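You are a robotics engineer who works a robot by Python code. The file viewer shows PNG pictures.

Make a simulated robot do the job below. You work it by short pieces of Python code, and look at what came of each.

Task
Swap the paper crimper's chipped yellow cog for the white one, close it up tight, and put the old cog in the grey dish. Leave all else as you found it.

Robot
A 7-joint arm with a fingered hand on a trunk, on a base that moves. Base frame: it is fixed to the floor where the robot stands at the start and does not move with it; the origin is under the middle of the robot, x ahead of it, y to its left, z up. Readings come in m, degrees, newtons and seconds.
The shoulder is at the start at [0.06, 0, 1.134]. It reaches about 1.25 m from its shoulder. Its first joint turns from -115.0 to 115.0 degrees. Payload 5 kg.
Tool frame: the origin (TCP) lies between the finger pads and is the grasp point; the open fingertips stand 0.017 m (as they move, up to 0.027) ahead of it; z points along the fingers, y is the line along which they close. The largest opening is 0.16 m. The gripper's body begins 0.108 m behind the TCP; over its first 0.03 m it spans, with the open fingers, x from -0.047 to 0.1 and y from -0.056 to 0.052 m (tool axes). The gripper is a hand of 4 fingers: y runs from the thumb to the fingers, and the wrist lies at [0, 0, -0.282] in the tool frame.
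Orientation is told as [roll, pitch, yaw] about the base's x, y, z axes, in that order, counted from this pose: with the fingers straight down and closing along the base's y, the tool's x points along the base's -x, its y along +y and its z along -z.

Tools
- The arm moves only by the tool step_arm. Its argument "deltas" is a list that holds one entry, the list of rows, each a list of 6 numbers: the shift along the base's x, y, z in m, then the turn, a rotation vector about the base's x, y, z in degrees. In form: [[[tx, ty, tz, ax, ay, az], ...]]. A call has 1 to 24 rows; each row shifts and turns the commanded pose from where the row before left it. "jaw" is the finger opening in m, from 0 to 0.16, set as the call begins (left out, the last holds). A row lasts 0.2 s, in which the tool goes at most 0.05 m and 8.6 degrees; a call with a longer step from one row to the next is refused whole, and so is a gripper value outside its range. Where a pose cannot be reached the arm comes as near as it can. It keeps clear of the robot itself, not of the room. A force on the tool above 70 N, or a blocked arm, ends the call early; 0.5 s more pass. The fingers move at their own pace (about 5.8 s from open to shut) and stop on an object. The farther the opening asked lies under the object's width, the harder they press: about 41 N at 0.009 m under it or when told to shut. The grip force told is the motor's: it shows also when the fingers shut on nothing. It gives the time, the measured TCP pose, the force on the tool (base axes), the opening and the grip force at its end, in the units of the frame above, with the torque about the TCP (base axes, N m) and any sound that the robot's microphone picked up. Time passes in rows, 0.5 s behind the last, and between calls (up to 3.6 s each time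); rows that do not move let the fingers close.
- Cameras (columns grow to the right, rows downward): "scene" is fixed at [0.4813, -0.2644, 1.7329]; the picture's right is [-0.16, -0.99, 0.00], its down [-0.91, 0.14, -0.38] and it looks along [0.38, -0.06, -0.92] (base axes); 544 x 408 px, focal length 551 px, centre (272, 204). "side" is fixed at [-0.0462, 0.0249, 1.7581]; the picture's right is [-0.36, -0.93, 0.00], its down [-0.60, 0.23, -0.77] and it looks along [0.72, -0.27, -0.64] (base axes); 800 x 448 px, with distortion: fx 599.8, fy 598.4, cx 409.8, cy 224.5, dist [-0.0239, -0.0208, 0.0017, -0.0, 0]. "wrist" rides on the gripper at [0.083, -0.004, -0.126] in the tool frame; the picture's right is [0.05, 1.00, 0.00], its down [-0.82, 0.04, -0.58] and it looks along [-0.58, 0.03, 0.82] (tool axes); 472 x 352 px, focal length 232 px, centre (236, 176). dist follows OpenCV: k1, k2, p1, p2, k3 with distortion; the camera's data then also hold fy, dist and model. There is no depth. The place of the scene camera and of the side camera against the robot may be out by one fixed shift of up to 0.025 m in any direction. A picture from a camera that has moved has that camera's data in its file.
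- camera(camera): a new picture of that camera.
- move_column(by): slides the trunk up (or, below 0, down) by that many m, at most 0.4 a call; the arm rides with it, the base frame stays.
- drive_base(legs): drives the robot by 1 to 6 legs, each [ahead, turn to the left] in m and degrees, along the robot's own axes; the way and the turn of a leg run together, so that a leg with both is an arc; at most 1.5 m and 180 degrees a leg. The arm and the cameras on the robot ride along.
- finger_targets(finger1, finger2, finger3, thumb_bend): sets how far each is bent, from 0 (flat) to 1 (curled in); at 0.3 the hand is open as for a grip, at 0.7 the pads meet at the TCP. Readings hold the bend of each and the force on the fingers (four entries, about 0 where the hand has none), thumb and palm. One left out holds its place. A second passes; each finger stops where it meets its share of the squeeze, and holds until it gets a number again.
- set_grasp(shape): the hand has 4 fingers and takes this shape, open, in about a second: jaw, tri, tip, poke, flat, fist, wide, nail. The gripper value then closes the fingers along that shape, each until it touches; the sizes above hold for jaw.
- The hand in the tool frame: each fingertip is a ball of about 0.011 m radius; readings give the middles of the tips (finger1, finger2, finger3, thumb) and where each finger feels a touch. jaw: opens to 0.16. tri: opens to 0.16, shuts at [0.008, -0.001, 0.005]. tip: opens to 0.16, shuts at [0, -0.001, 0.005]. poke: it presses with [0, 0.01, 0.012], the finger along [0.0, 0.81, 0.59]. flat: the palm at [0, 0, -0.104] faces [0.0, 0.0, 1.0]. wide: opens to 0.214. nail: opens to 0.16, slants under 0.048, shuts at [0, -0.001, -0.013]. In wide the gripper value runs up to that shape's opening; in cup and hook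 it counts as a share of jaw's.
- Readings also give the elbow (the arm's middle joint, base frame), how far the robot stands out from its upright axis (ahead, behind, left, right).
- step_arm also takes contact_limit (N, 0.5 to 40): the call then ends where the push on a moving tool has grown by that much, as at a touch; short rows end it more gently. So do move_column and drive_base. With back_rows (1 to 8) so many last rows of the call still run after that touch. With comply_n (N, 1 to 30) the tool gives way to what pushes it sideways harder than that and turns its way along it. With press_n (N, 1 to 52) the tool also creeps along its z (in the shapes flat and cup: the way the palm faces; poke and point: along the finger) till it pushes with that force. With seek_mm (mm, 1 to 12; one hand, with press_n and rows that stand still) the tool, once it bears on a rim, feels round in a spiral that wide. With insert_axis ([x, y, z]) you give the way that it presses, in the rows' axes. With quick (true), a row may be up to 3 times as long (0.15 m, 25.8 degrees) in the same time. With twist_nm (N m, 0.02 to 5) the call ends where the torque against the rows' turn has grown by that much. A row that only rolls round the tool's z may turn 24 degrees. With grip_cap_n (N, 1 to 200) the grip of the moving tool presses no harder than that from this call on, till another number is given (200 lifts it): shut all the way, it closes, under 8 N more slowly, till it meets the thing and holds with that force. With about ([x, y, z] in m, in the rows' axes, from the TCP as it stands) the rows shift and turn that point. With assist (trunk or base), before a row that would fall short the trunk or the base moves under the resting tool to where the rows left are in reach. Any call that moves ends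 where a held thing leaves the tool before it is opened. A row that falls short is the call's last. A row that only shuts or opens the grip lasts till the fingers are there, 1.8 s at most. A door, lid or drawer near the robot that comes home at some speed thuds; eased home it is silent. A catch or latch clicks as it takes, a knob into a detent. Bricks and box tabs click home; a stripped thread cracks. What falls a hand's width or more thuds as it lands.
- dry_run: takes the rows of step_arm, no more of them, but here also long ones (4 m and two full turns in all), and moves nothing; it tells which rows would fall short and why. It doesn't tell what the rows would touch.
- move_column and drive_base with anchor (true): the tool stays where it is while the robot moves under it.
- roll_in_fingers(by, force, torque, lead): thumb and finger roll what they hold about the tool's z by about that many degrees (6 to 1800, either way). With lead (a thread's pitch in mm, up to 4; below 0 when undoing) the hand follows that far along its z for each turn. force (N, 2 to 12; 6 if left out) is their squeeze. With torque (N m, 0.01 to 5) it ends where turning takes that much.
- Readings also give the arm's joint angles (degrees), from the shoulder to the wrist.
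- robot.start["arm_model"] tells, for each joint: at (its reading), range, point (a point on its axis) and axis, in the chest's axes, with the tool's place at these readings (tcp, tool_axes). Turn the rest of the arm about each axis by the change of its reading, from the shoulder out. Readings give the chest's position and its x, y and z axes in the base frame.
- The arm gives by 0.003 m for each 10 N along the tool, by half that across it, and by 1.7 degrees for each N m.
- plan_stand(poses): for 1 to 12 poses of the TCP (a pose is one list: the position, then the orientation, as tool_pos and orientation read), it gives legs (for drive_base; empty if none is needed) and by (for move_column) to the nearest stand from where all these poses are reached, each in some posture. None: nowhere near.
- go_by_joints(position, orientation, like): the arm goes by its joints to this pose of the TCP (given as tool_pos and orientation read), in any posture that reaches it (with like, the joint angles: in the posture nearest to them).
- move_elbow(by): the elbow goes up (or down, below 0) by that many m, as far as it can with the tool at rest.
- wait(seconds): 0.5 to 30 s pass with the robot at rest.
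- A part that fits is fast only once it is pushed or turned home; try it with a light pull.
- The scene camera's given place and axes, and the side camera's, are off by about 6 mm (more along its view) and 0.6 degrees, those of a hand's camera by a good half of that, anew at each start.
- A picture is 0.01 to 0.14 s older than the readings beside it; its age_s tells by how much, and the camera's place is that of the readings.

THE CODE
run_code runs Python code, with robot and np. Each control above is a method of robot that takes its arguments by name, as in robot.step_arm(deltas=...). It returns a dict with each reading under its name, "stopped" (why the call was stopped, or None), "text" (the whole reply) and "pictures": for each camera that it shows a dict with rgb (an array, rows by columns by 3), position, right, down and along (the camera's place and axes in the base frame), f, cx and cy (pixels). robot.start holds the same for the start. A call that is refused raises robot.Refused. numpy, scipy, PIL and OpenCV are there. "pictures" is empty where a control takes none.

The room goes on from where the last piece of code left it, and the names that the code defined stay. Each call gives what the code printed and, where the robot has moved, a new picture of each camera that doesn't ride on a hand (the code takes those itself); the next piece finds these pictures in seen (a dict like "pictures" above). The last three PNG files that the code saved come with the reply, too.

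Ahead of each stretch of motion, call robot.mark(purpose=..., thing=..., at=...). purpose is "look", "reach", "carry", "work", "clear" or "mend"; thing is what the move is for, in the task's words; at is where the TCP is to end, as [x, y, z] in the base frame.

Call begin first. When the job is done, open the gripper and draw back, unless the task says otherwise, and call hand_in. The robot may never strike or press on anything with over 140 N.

Request:
begin()

```text
The code runs in /workdir/runs/start0.
time_s: 0.0
tool_pos: [0.4285, -0.5381, 0.9518]
orientation: [0.1, -0.1, 0.0]
contact_force: [-0.4, -0.4, 0.4]
ft_torque: [-0.01, -0.03, -0.03]
gripper_width: 0.1602
grip_force: 0.1
shape: jaw
bend: [0.3, 0.3, 0.3, 0.3]
finger forces: [0.1, 0.1, 0.1, 0.1, 0.1, 0.0]
fingertips: [[0.03, 0.0898, 0.0071], [-0.0006, 0.0899, 0.0068], [-0.0301, 0.0897, 0.0079], [0.0002, -0.0919, 0.0044]]
joint angles: [73.3, 33.8, 23.4, 104.2, -18.0, 45.6, -130.8]
elbow: [0.166, -0.2934, 1.5287]
trunk travel left (down, up): [-0.489, 0.501]
robot x, y, heading: [-0.0027, -0.0, -0.0]
stands out: [0.497, 0.31, 0.35, 0.645]
chest position: [0.0001, -0.0004, 1.1337]
chest axes: [[1.0, 0.0, 0.0], [0.0, 1.0, 0.0002], [0.0, -0.0002, 1.0]]
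at 0 s; pictures: scene, side
```

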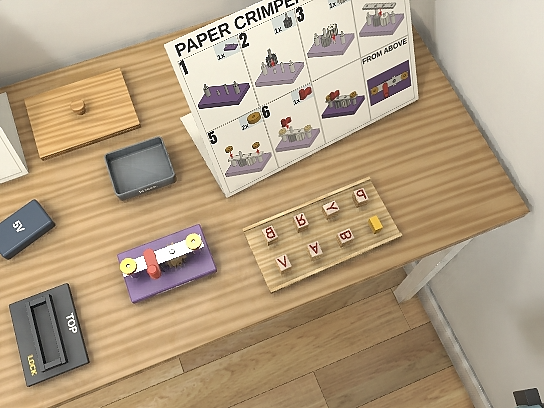

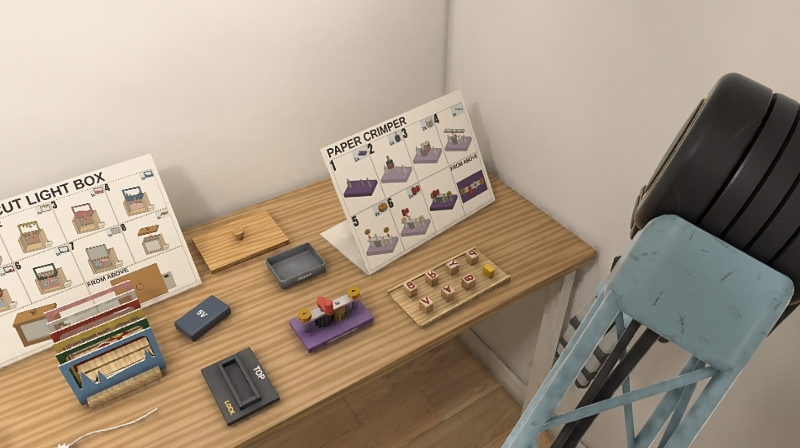

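```python
from PIL import Image
import numpy as np, cv2
print(robot.start.keys())
for k,v in robot.start['pictures'].items():
    print(k,{a:(b if a!='rgb' else b.shape) for a,b in v.items()})
print(robot.start['arm_model'])
def crop(p,box,s,name):
    im=Image.fromarray(p['rgb'] if isinstance(p,dict) else p).crop(box)
    im=im.resize((int(im.width*s),int(im.height*s)),Image.LANCZOS); im.save(name)
P=robot.start['pictures']
crop(P['scene'],(150,0,440,210),4,'a.png')
crop(P['scene'],(90,120,250,320),5,'b.png')
crop(P['side'],(250,80,530,370),4,'c.png')
```

```text
dict_keys(['stopped', 'text', 'time_s', 'tool_pos', 'orientation', 'contact_force', 'ft_torque', 'gripper_width', 'grip_force', 'shape', 'bend', 'finger forces', 'fingertips', 'joint angles', 'elbow', 'trunk travel left (down, up)', 'robot x, y, heading', 'stands out', 'chest position', 'chest axes', 'pictures', 'arm_model'])
scene {'position': array([ 0.4813, -0.2644,  1.7329]), 'right': array([-0.1556, -0.9878,  0.    ]), 'down': array([-0.9131,  0.1439, -0.3816]), 'along': array([ 0.3769, -0.0594, -0.9243]), 'f': 551.4, 'cx': 272.0, 'cy': 204.0, 'age_s': 0.089, 'rgb': (408, 544, 3)}
wrist {'position': array([ 0.3444, -0.54  ,  1.0791]), 'right': array([-0.0526,  0.9987,  0.0016]), 'down': array([0.816 , 0.042 , 0.5765]), 'along': array([ 0.5756,  0.0315, -0.8171]), 'f': 232.5, 'cx': 236.0, 'cy': 176.0, 'age_s': 0.036, 'rgb': (352, 472, 3)}
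side {'position': array([-0.0462,  0.0249,  1.7581]), 'right': array([-0.356 , -0.9345,  0.    ]), 'down': array([-0.601 ,  0.2289, -0.7658]), 'along': array([ 0.7156, -0.2726, -0.6431]), 'f': 599.8, 'cx': 409.8, 'cy': 224.5, 'fy': 598.4, 'dist': array([-0.0239, -0.0208,  0.0017, -0.    ,  0.    ]), 'model': 'radial', 'age_s': 0.098, 'rgb': (448, 800, 3)}
{'at': [73.32, 33.81, 23.36, 104.24, -18.0, 45.61, -130.79], 'range': [[-112.0, 112.0], [-18.0, 155.0], [-147.0, 147.0], [2.0, 147.0], [-164.0, 164.0], [-115.0, 115.0], [-172.0, 172.0]], 'point': [[0.06, 0.0002, -0.0999], [0.06, 0.0002, 0.0001], [0.0839, -0.0796, 0.1245], [0.1655, -0.2925, 0.3929], [0.2584, -0.3902, 0.3191], [0.4279, -0.5365, 0.0999], [0.4279, -0.5365, 0.0299]], 'axis': [[0.0, -0.0002, -1.0], [0.9579, 0.287, 0.0], [0.1597, -0.5328, 0.831], [0.7849, 0.5791, 0.2205], [0.5411, -0.467, -0.6994], [0.6531, 0.7572, -0.0003], [-0.0001, -0.0003, -1.0]], 'slides': [False, False, False, False, False, False, False], 'tcp': [0.4278, -0.5366, -0.1818], 'tool_axes': [[-1.0, -0.0001, 0.0001], [-0.0001, 1.0, -0.0003], [-0.0001, -0.0003, -1.0]]}
at 0 s; pictures: a.png, b.png, c.png
```

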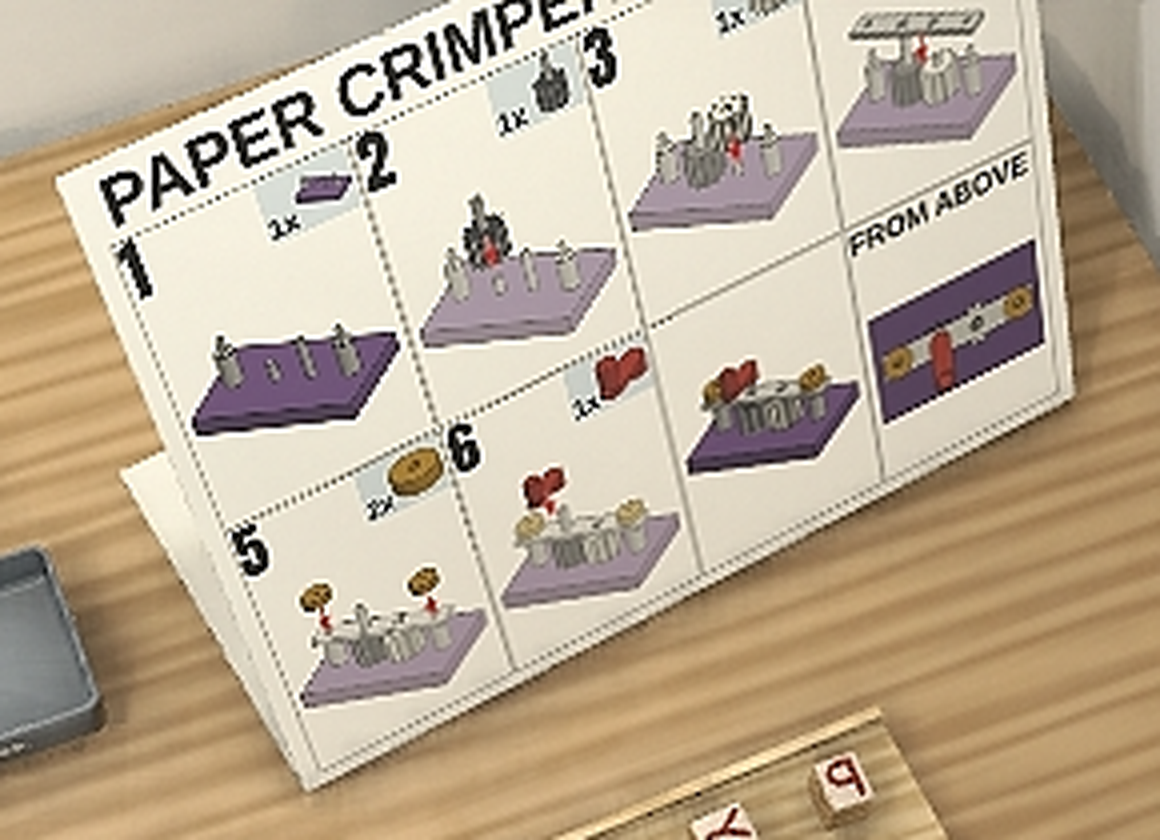

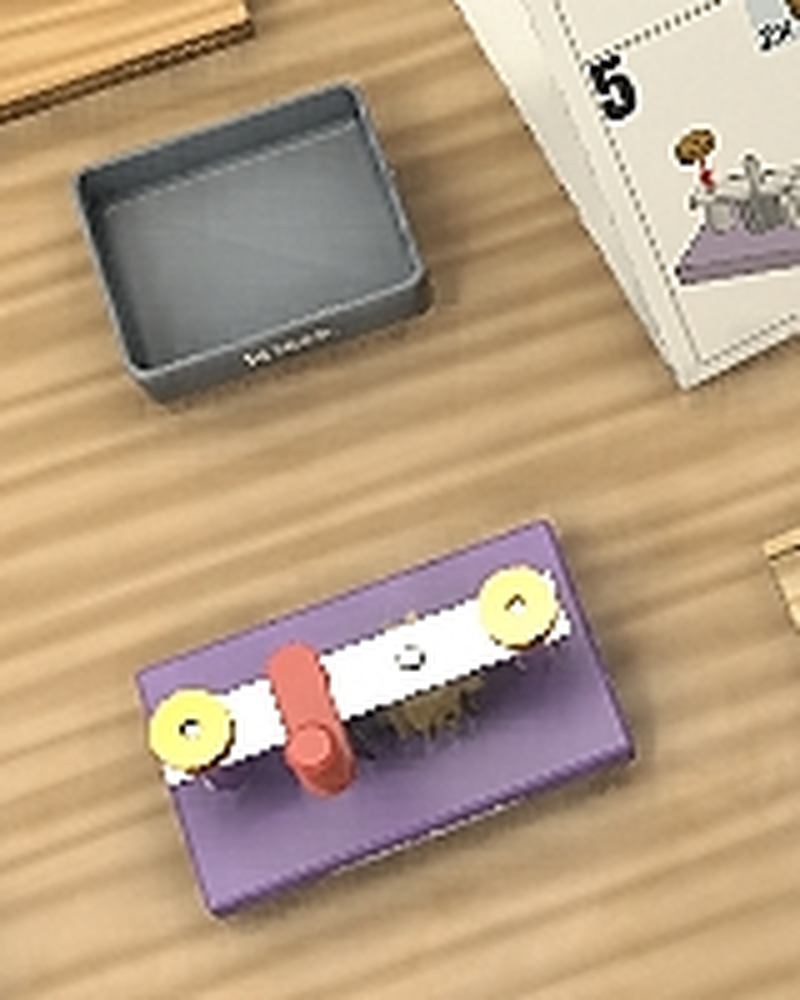

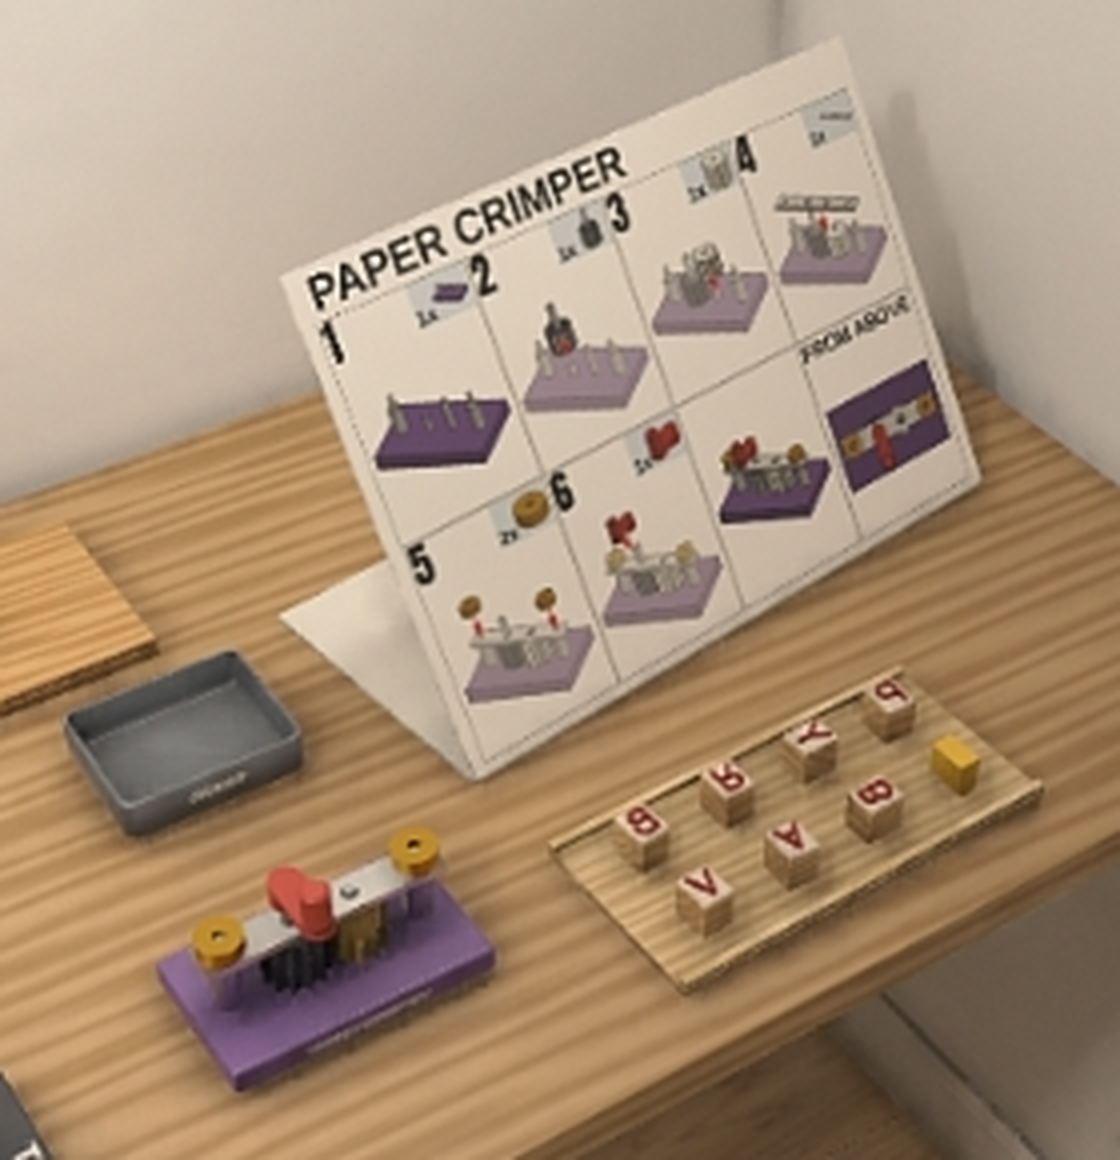

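```python
crop(P['side'],(0,140,330,448),4,'a.png')
crop(P['scene'],(0,40,200,408),3.5,'b.png')
crop(P['wrist'],(0,0,472,352),2,'c.png')
```

```text
at 0 s; pictures: a.png, b.png, c.png
```

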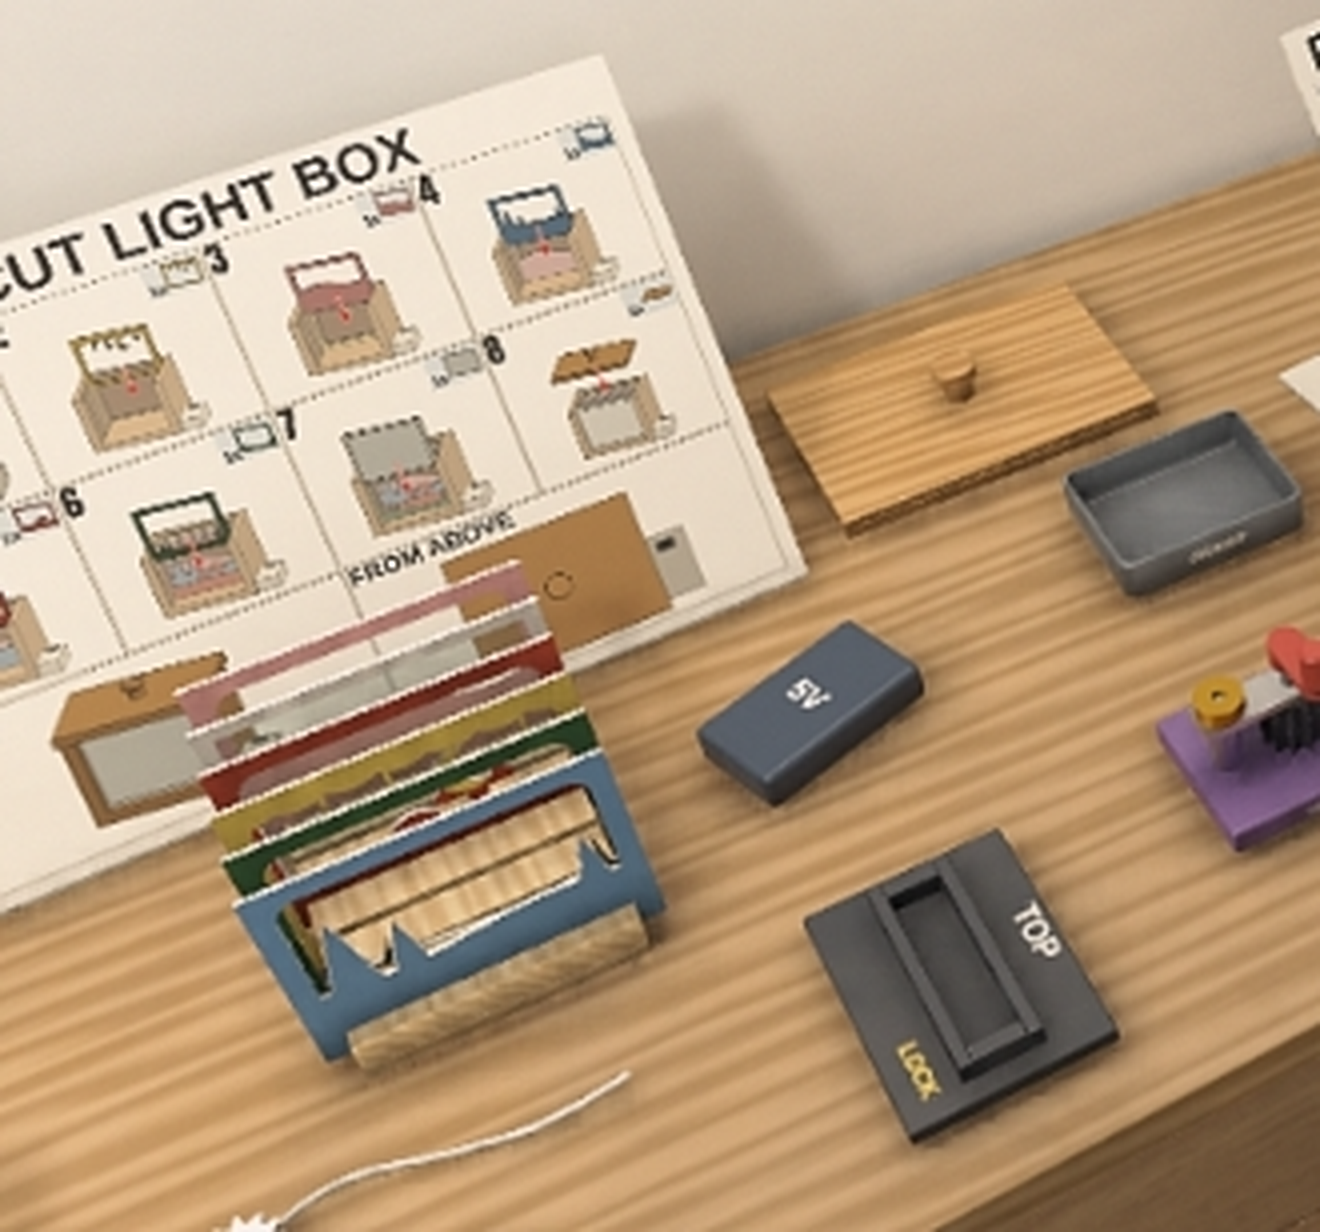

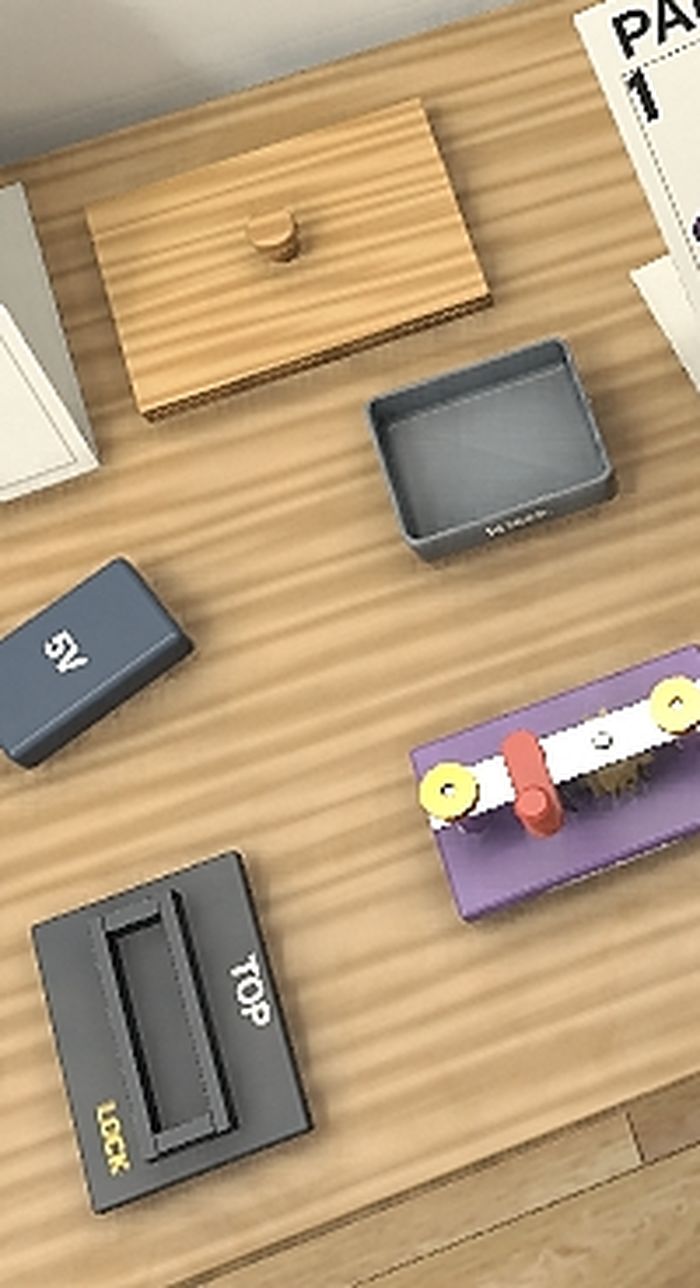

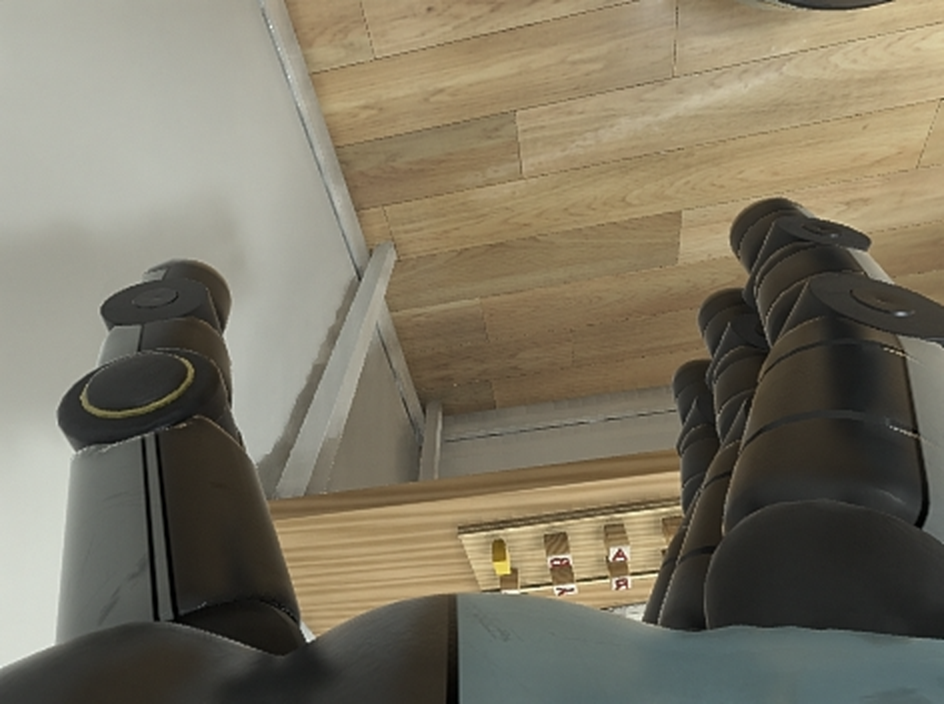

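```python
def ray(p,u,v):
    if 'dist' in p:
        K=np.array([[p['f'],0,p['cx']],[0,p.get('fy',p['f']),p['cy']],[0,0,1]])
        x,y=cv2.undistortPoints(np.array([[[u,v]]],float),K,np.array(p['dist'],float))[0,0]
    else:
        x,y=(u-p['cx'])/p['f'],(v-p['cy'])/p['f']
    d=np.array(p['along'])+x*np.array(p['right'])+y*np.array(p['down'])
    return np.array(p['position'],float),d/np.linalg.norm(d)
def onz(p,u,v,z):
    o,d=ray(p,u,v); return o+d*(z-o[2])/d[2]
def tri(rs):
    A=np.zeros((3,3));b=np.zeros(3)
    for o,d in rs:
        M=np.eye(3)-np.outer(d,d);A+=M;b+=M@o
    X=np.linalg.solve(A,b)
    return X,[float(np.linalg.norm(np.cross(X-o,d))) for o,d in rs]
def proj(p,X):
    d=np.array(X,float)-p['position']; z=d@p['along']; x=d@p['right']/z; y=d@p['down']/z
    if 'dist' in p:
        k1,k2,p1,p2,k3=p['dist']; r2=x*x+y*y; g=1+k1*r2+k2*r2*r2+k3*r2**3
        x,y=x*g+2*p1*x*y+p2*(r2+2*x*x), y*g+p1*(r2+2*y*y)+2*p2*x*y
    return np.array([p['cx']+p['f']*x,p['cy']+p.get('fy',p['f'])*y])
np.set_printoptions(precision=4,suppress=True)
S=P['scene'];D=P['side']
sb=lambda x,y:(90+x/5,120+y/5)
dc=lambda x,y:(250+x/4,80+y/4)
pairs={'nutL':(sb(190,729),dc(219,937)),'nutR':(sb(516,604),dc(414,845)),'pin':(sb(410,657),dc(349,890)),'knob':(sb(309,745),dc(316,892)),
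'baseFL':(sb(212,905),dc(238,1072)),'baseFR':(sb(632,745),dc(494,950)),'baseBL':(sb(136,670),dc(158,962)),
'dishBR':(sb(352,85),dc(232,652)),'dishBL':(sb(74,180),dc(66,718)),'dishFL':(sb(138,375),dc(118,806)),'dishFR':(sb(424,272),dc(300,732)),
'cardcorner':(sb(686,390),dc(474,780)),'tray':(sb(765,545),dc(551,850))}
for k,(a,b) in pairs.items():
    print(k,*tri([ray(S,*a),ray(D,*b)]))
crop(D,(30,390,180,448),8,'a.png')
```

```text
nutL [ 0.7689 -0.0666  0.8568] [0.0036922901702630528, 0.003692290170263053]
nutR [ 0.7963 -0.1761  0.8549] [0.004347297468179345, 0.004347297468179429]
pin [ 0.7867 -0.138   0.8452] [0.004405507520995547, 0.00440550752099565]
knob [ 0.7444 -0.1126  0.8971] [0.0030752279716165947, 0.0030752279716167244]
baseFL [ 0.7214 -0.0598  0.8101] [0.003940428220463018, 0.003940428220462903]
baseFR [ 0.7571 -0.2052  0.8034] [0.004959991155086433, 0.004959991155086505]
baseBL [ 0.81   -0.0378  0.8054] [0.003490137762101048, 0.0034901377621011473]
dishBR [ 1.0329 -0.1308  0.8052] [0.0040916462426323725, 0.004091646242632621]
dishBL [ 1.0037 -0.0265  0.8122] [0.0030883692410757654, 0.003088369241075693]
dishFL [ 0.9228 -0.0429  0.81  ] [0.006153171927634984, 0.006153171927635222]
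dishFR [ 0.9478 -0.151   0.8084] [0.004527301422910235, 0.004527301422910306]
cardcorner [ 0.8952 -0.2392  0.7874] [0.0061932244797208835, 0.006193224479720761]
tray [ 0.8289 -0.2612  0.7874] [0.004758514063605847, 0.004758514063605813]
at 0 s; pictures: a.png
```

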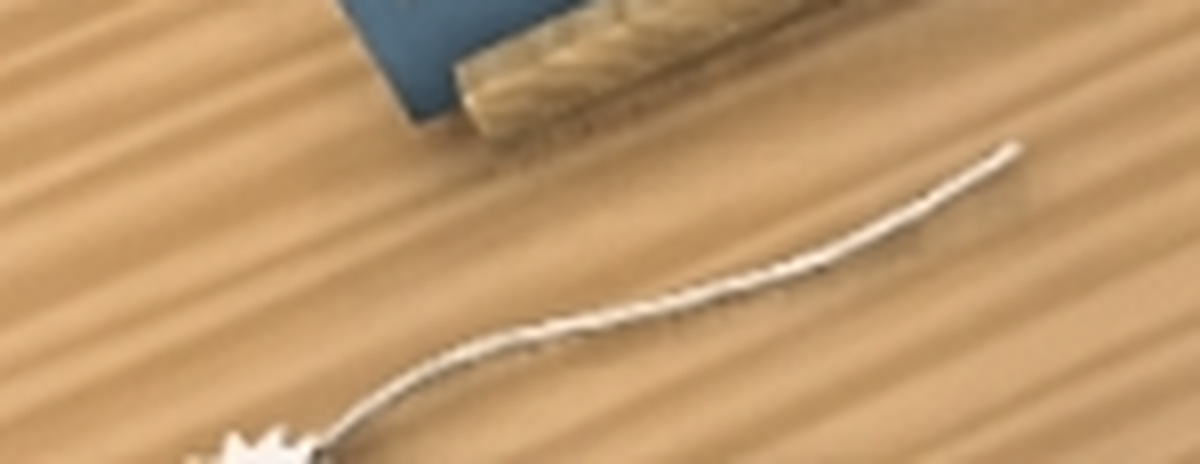

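```python
zt=0.785
print('cog',onz(D,62,447,zt+0.03), 'string',onz(D,157,408,zt),onz(D,70,445,zt))
for uv in [(50,407),(300,310),(527,211),(415,28)]: print('edge',onz(S,*uv,zt))
for uv in [(236,447),(400,360),(598,254)]: print('edgeD',onz(D,*uv,zt))
# overhead rectified map
def rect(p,z,x0=0.45,x1=1.25,y0=-0.8,y1=0.5,res=0.001):
    xs=np.arange(x1,x0,-res); ys=np.arange(y1,y0,-res)
    X,Y=np.meshgrid(xs,ys,indexing='ij')
    Pn=np.stack([X,Y,np.full_like(X,z)],-1).reshape(-1,3)
    uv=proj(p,Pn)
    return cv2.remap(p['rgb'],uv[0].reshape(X.shape).astype(np.float32),uv[1].reshape(X.shape).astype(np.float32),cv2.INTER_CUBIC)
def grid(im,x0=0.45,x1=1.25,y0=-0.8,y1=0.5,res=0.001,step=0.1):
    im=im.copy()
    for x in np.arange(np.ceil(x0/step)*step,x1,step):
        r=int(round((x1-x)/res)); cv2.line(im,(0,r),(im.shape[1],r),(0,255,255),1); cv2.putText(im,'%.3g'%x,(2,r-2),0,0.45,(255,0,0),1)
    for y in np.arange(np.ceil(y0/step)*step,y1,step):
        c=int(round((y1-y)/res)); cv2.line(im,(c,0),(c,im.shape[0]),(0,255,255),1); cv2.putText(im,'%.3g'%round(y,4),(c+2,12),0,0.45,(255,0,0),1)
    return im
Image.fromarray(grid(rect(D,zt))).save('a.png')
Image.fromarray(grid(rect(S,zt))).save('b.png')
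for yaw in (14,104,-76):
    print(yaw,robot.plan_stand(poses=[[0.769,-0.066,0.85,0,0,yaw],[0.796,-0.176,0.85,0,0,yaw],[0.975,-0.088,0.82,0,0,yaw],[0.975,-0.088,0.9,0,0,yaw],[0.66,0.35,0.81,0,0,yaw]])['text'])
```

```text
cog [0.6612 0.3934 0.815 ] string [0.7079 0.2404 0.785 ] [0.683  0.3916 0.785 ]
edge [0.5733 0.0839 0.785 ]
edge [ 0.6651 -0.3422  0.785 ]
edge [ 0.7806 -0.7892  0.785 ]
edge [ 1.2231 -0.6914  0.785 ]
edgeD [0.5769 0.114  0.785 ]
edgeD [ 0.6513 -0.22    0.785 ]
edgeD [ 0.7743 -0.7688  0.785 ]
14 legs: [[0.15, 0.0]]
by: 0.0
104 legs: [[0.15, 0.0]]
by: 0.0
-76 legs: [[0.15, 0.0]]
by: 0.0
at 0 s; pictures: scene, side, a.png, b.png
```

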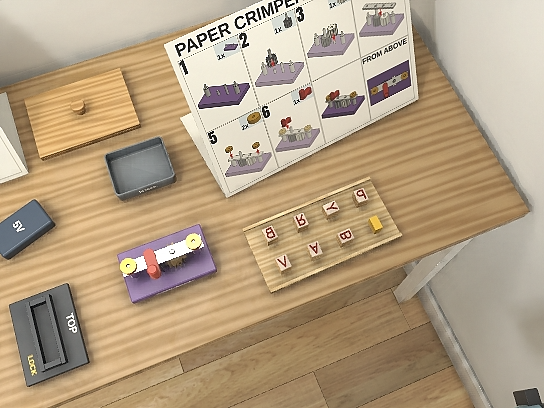

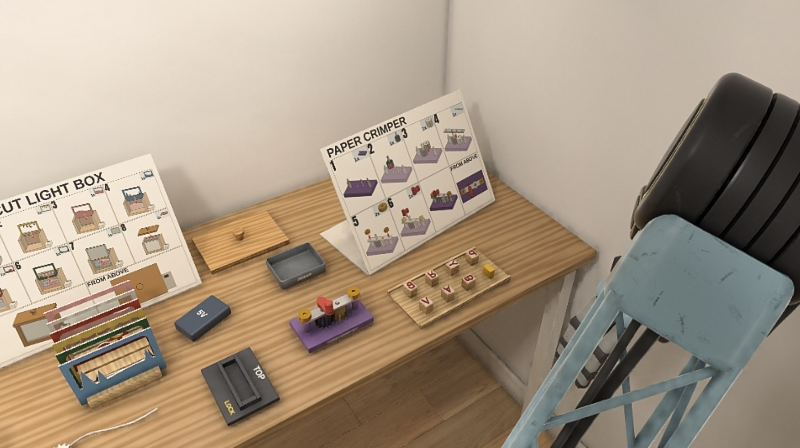

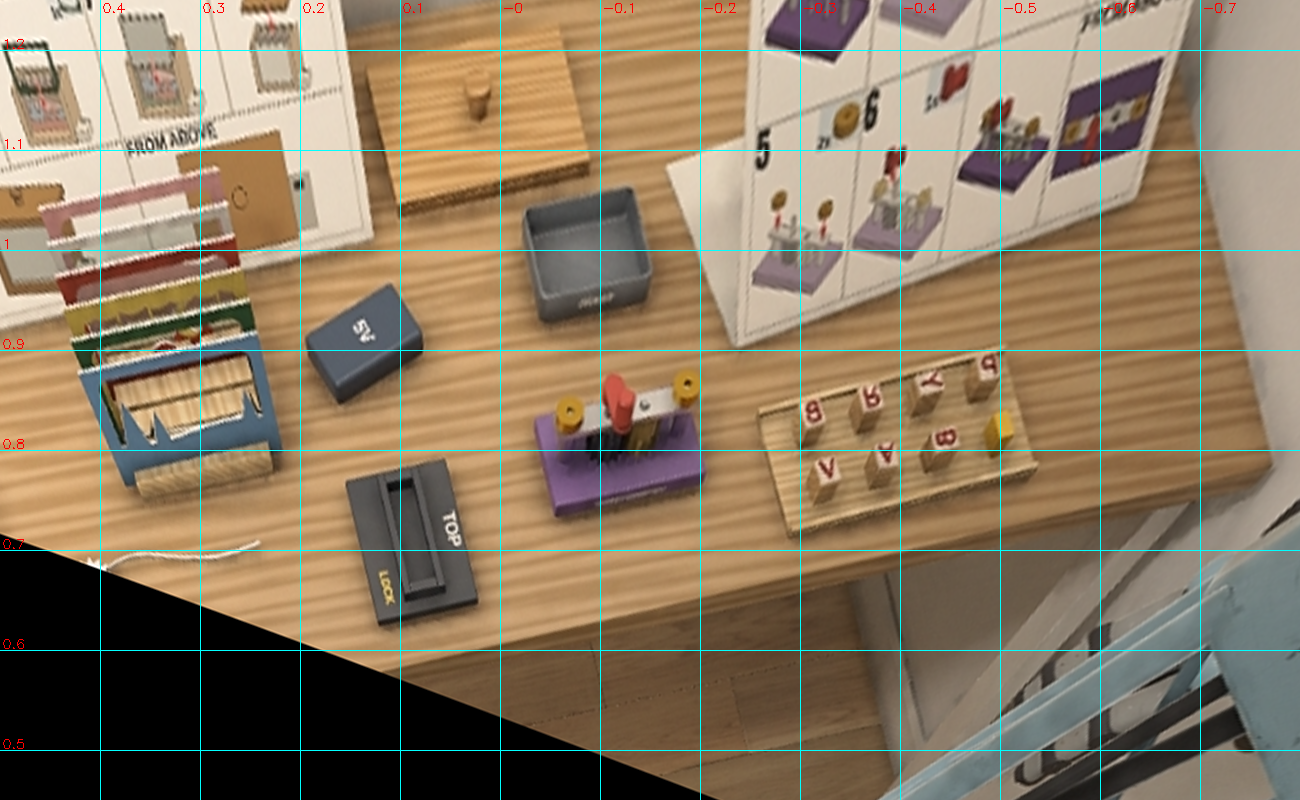

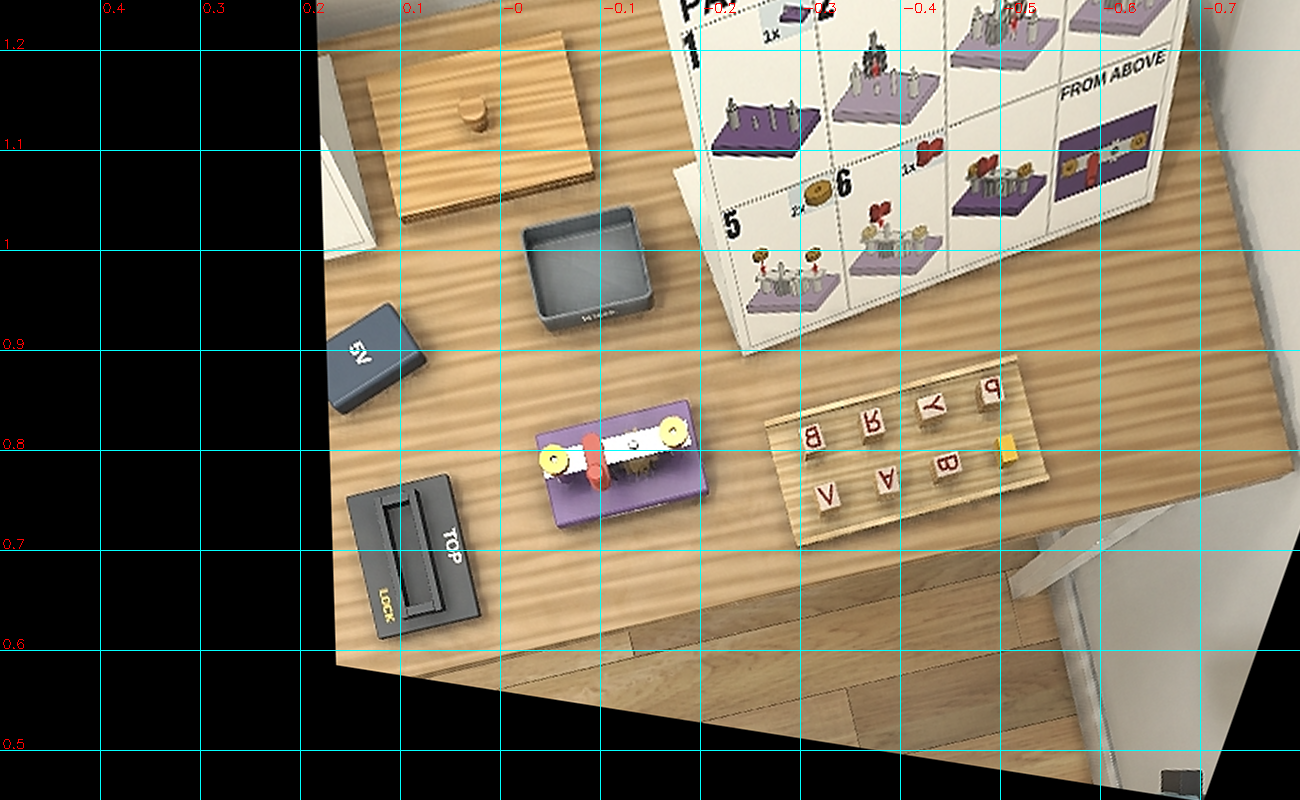

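```python
S0,D0=S,D
robot.mark(purpose="reach",thing="paper crimper's crank",at=[0.655,-0.347,0.952])
r=robot.drive_base(legs=[[0.07,20]])
print(r['text'])
print({k:(v['position'],v['along']) for k,v in r['pictures'].items()})
```

```text
time_s: 1.7
tool_pos: [0.6586, -0.3418, 0.9534]
orientation: [0.1, 0.1, 20.4]
contact_force: [-0.6, 0.4, 0.4]
ft_torque: [-0.01, 0.0, 0.0]
gripper_width: 0.1602
grip_force: 0.1
shape: jaw
bend: [0.3, 0.3, 0.3, 0.3]
finger forces: [0.0, 0.0, 0.0, 0.0, 0.0, 0.0]
fingertips: [[0.0299, 0.0896, 0.0061], [-0.0001, 0.0905, 0.0059], [-0.0293, 0.0904, 0.0061], [0.0002, -0.0919, 0.0044]]
joint angles: [73.3, 33.8, 23.4, 104.2, -18.0, 45.7, -130.8]
elbow: [0.3258, -0.203, 1.526]
trunk travel left (down, up): [-0.489, 0.501]
robot x, y, heading: [0.0728, 0.0117, 20.2]
stands out: [0.498, 0.31, 0.35, 0.645]
chest position: [0.0684, 0.0132, 1.1341]
chest axes: [[0.9371, 0.3491, -0.0003], [-0.3491, 0.9371, 0.0], [0.0003, 0.0001, 1.0]]
{}
at 2 s; pictures: scene, side
```

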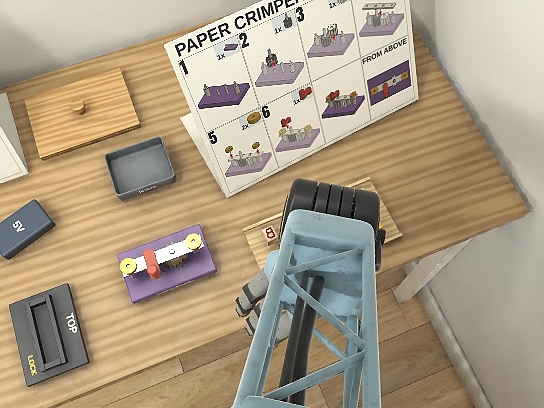

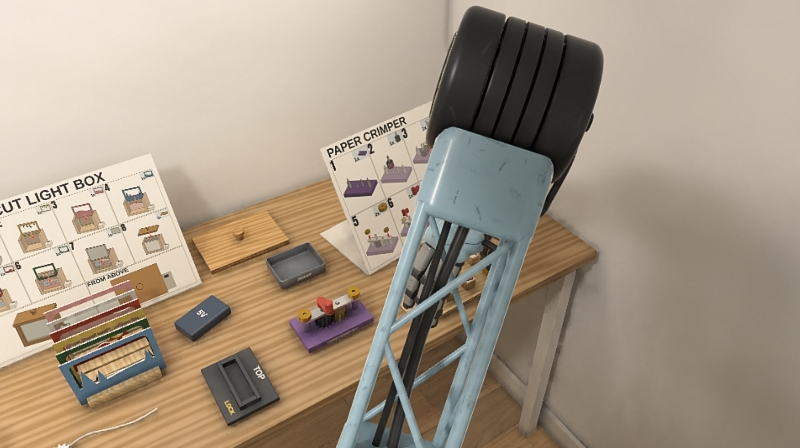

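```python
from scipy.spatial.transform import Rotation as Rot
R0=np.diag([-1.,1,-1])
def Rtool(o): return Rot.from_euler('xyz',o,degrees=True).as_matrix()@R0
W={}
last=r
def show(r,keys=('time_s','stopped','tool_pos','orientation','contact_force','ft_torque','gripper_width','grip_force','finger forces','fingertips')):
    global last; last=r
    skip=('elbow','trunk travel','robot x','stands out','chest','shape','bend','joint angles')
    print(' | '.join(l for l in r['text'].split('\n') if not l.startswith(skip)))
def snap(name,s=2.5,box=(0,0,472,352),fn=None):
    q=robot.camera(camera='wrist'); p=q['pictures']['wrist']
    p['tool_pos']=np.array(q.get('tool_pos',last['tool_pos'])); p['ori']=np.array(q.get('orientation',last['orientation'])); p['tips']=np.array(q.get('fingertips',last['fingertips']))
    W[name]=p; crop(p,box,s,fn or name+'.png'); return q
robot.mark(purpose="reach",thing="paper crimper's crank",at=[0.778,-0.104,0.87])
show(robot.set_grasp(shape='nail'))
q=snap('w0'); print(q['text'])
```

```text
time_s: 2.6 | tool_pos: [0.658, -0.3426, 0.9519] | orientation: [0.1, 0.0, 20.4] | contact_force: [0.3, 0.8, 0.4] | ft_torque: [0.0, 0.0, -0.04] | gripper_width: 0.1602 | grip_force: 0.0 | finger forces: [0.0, 0.1, 0.0, 0.0, 0.1, 0.0] | fingertips: [[0.0305, 0.1229, -0.0121], [-0.0001, 0.0905, 0.0059], [-0.0302, 0.1225, -0.0129], [0.0003, -0.0928, 0.0036]]
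taken
at 3 s; pictures: scene, side, w0.png
```

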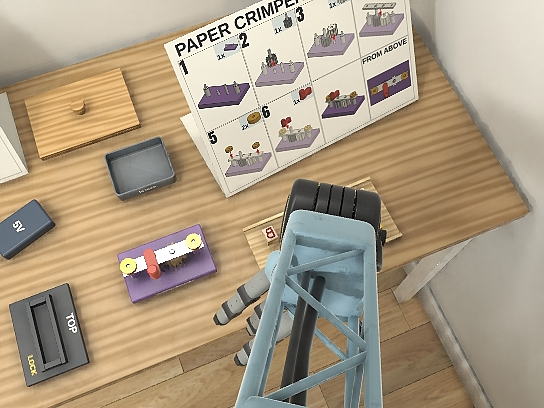

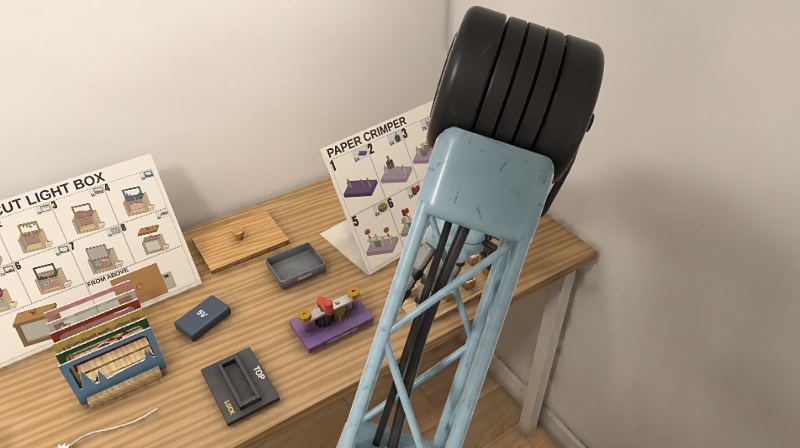

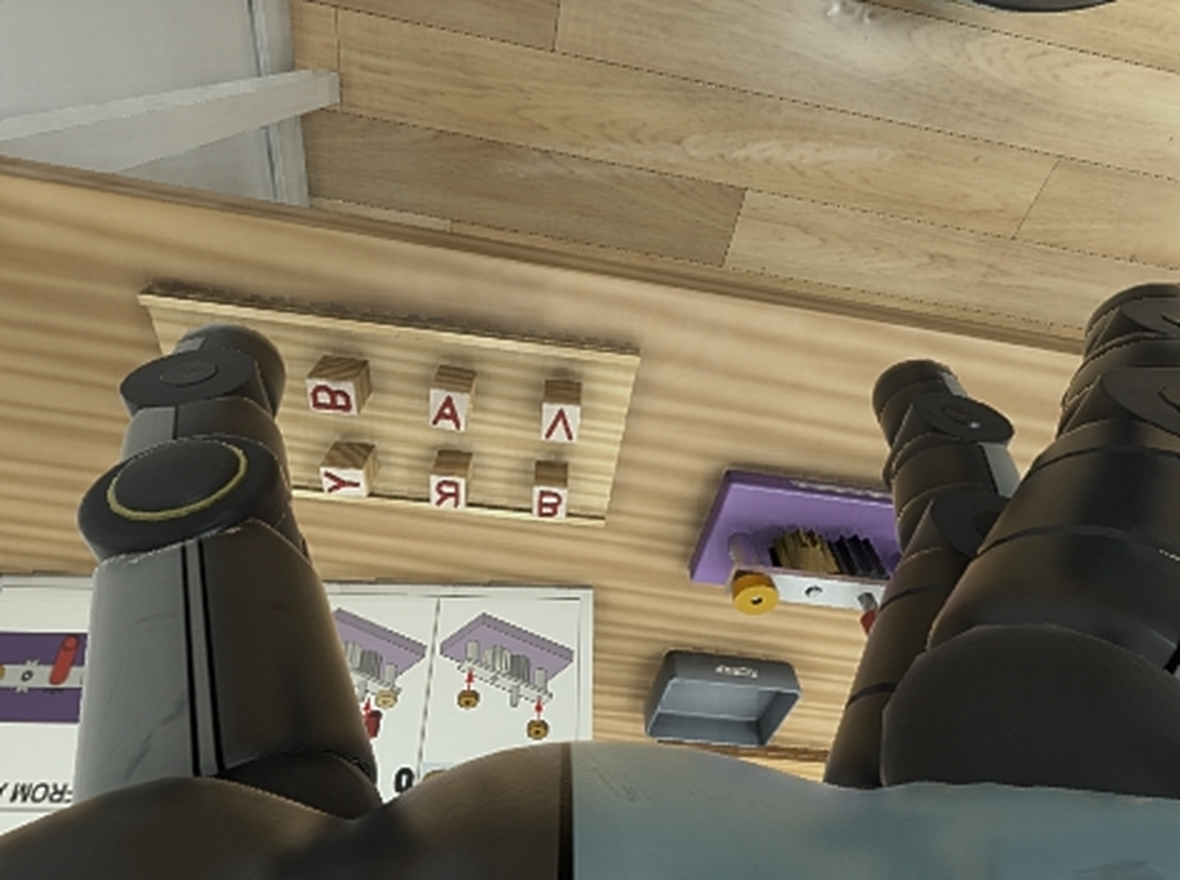

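```python
cmd={'p':np.array(last['tool_pos']),'R':Rot.from_euler('xyz',last['orientation'],degrees=True)}
def sync():
    cmd['p']=np.array(last['tool_pos']); cmd['R']=Rot.from_euler('xyz',last['orientation'],degrees=True)
def mkrows(wps,step=0.035,ang=7.5):
    p=cmd['p'].copy();R=cmd['R'];rows=[]
    for w in wps:
        q=np.array(w[0],float); o=w[1]
        Q=R if o is None else Rot.from_euler('xyz',[0,0,o] if np.isscalar(o) else o,degrees=True)
        st=w[2] if len(w)>2 else step
        rv=(Q*R.inv()).as_rotvec(degrees=True)
        n=max(1,int(np.ceil(np.linalg.norm(q-p)/st-1e-6)),int(np.ceil(np.linalg.norm(rv)/ang)))
        rows+=[list((q-p)/n)+list(rv/n)]*n; p=q;R=Q
    return [[float(x) for x in r] for r in rows],p,R
def go(wps,step=0.035,hold=0,ang=7.5,**kw):
    rows,p,R=mkrows(wps,step,ang); rows+=[[0.]*6]*hold
    r=robot.step_arm(deltas=[rows],**kw); show(r)
    if r['stopped'] or any(k in kw for k in('press_n','comply_n','seek_mm')): sync()
    else: cmd['p']=p;cmd['R']=R
    return r
r=go([([0.725,-0.19,0.95],14)],jaw=0.10)
print(r['pictures'].keys())
snap('w1');
```

```text
time_s: 4.1 | tool_pos: [0.7227, -0.1892, 0.9507] | orientation: [-0.4, 0.2, 14.0] | contact_force: [0.9, 0.4, -1.3] | ft_torque: [-0.01, -0.02, 0.01] | gripper_width: 0.1026 | grip_force: 0.1 | finger forces: [0.1, 0.0, 0.0, 0.0, 0.0, 0.0] | fingertips: [[0.0295, 0.1237, -0.0154], [-0.0001, 0.0583, 0.0063], [-0.0296, 0.1245, -0.0149], [-0.0006, -0.0647, 0.0046]] | joints allow a turn about the tool's z of: [350.0, -100.0]
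dict_keys([])
at 4 s; pictures: scene, side, w1.png
```

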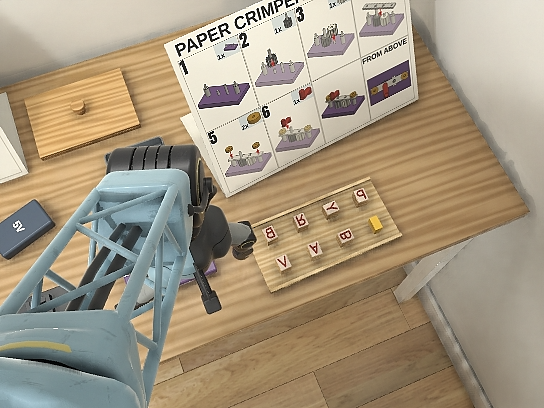

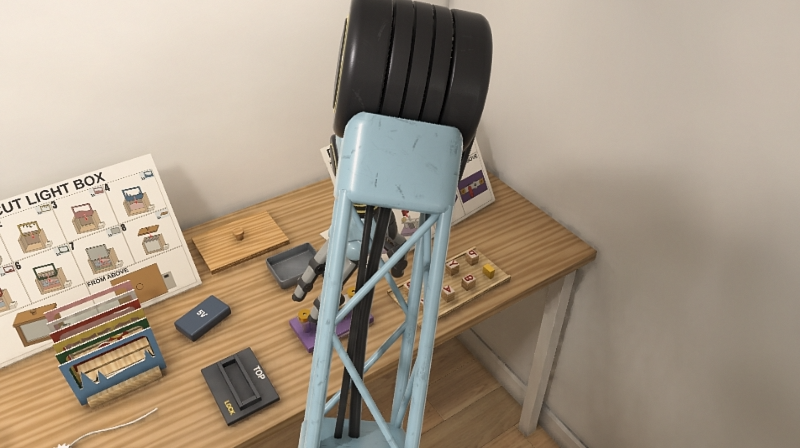

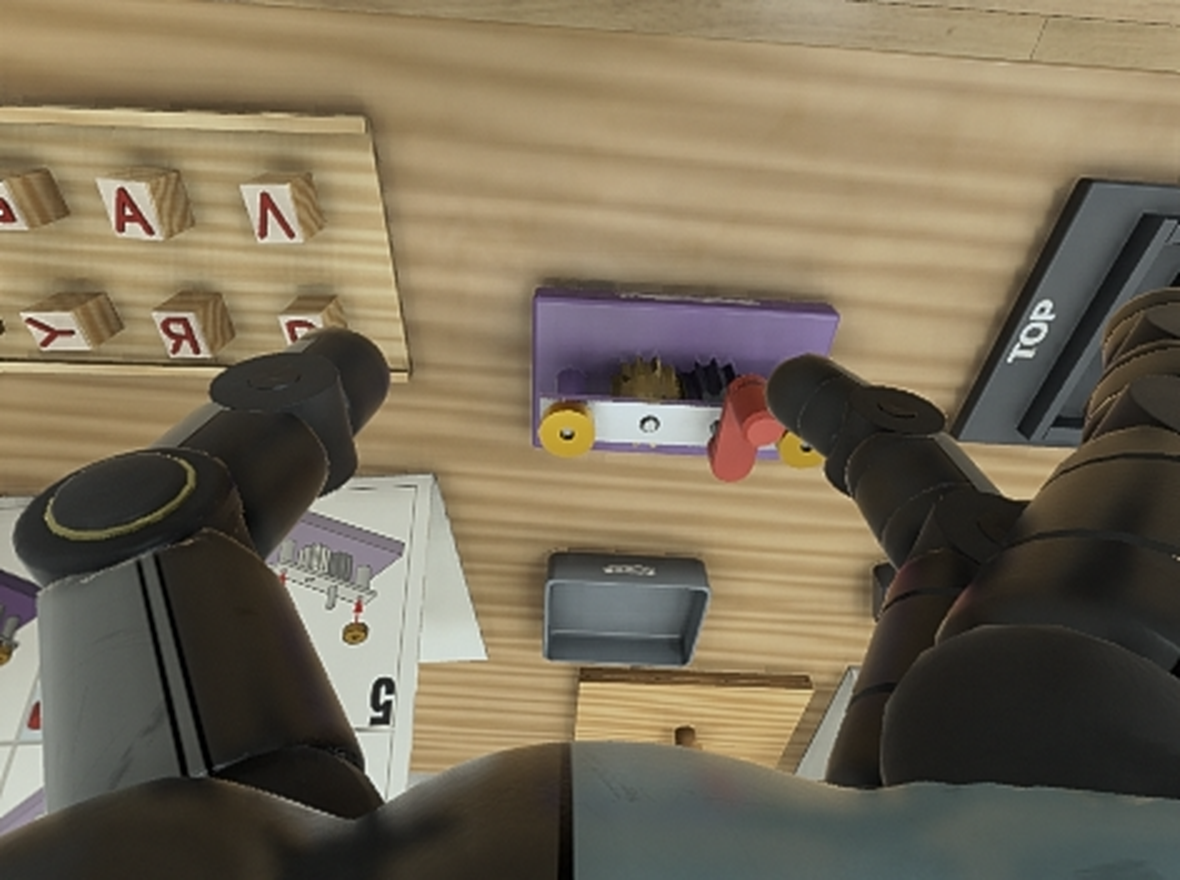

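```python
r=go([([0.765,-0.108,0.935],14)],jaw=0.07)
snap('w2',s=8,box=(160,100,310,210));
crop(W['w1'],(200,100,350,210),8,'w1.png')
crop(W['w0'],(260,170,380,270),8,'w0.png')
```

```text
time_s: 5.4 | tool_pos: [0.7612, -0.1071, 0.9351] | orientation: [-0.4, 0.1, 14.1] | contact_force: [0.0, 0.6, -0.4] | ft_torque: [-0.01, 0.01, -0.01] | gripper_width: 0.0704 | grip_force: 0.1 | finger forces: [0.0, 0.0, 0.0, 0.0, 0.0, 0.0] | fingertips: [[0.0295, 0.1237, -0.0154], [-0.0004, 0.0423, 0.0042], [-0.0296, 0.1245, -0.0149], [0.0003, -0.046, 0.0036]] | joints allow a turn about the tool's z of: [340.0, -100.0]
at 5 s; pictures: scene, side, w2.png, w1.png, w0.png
```

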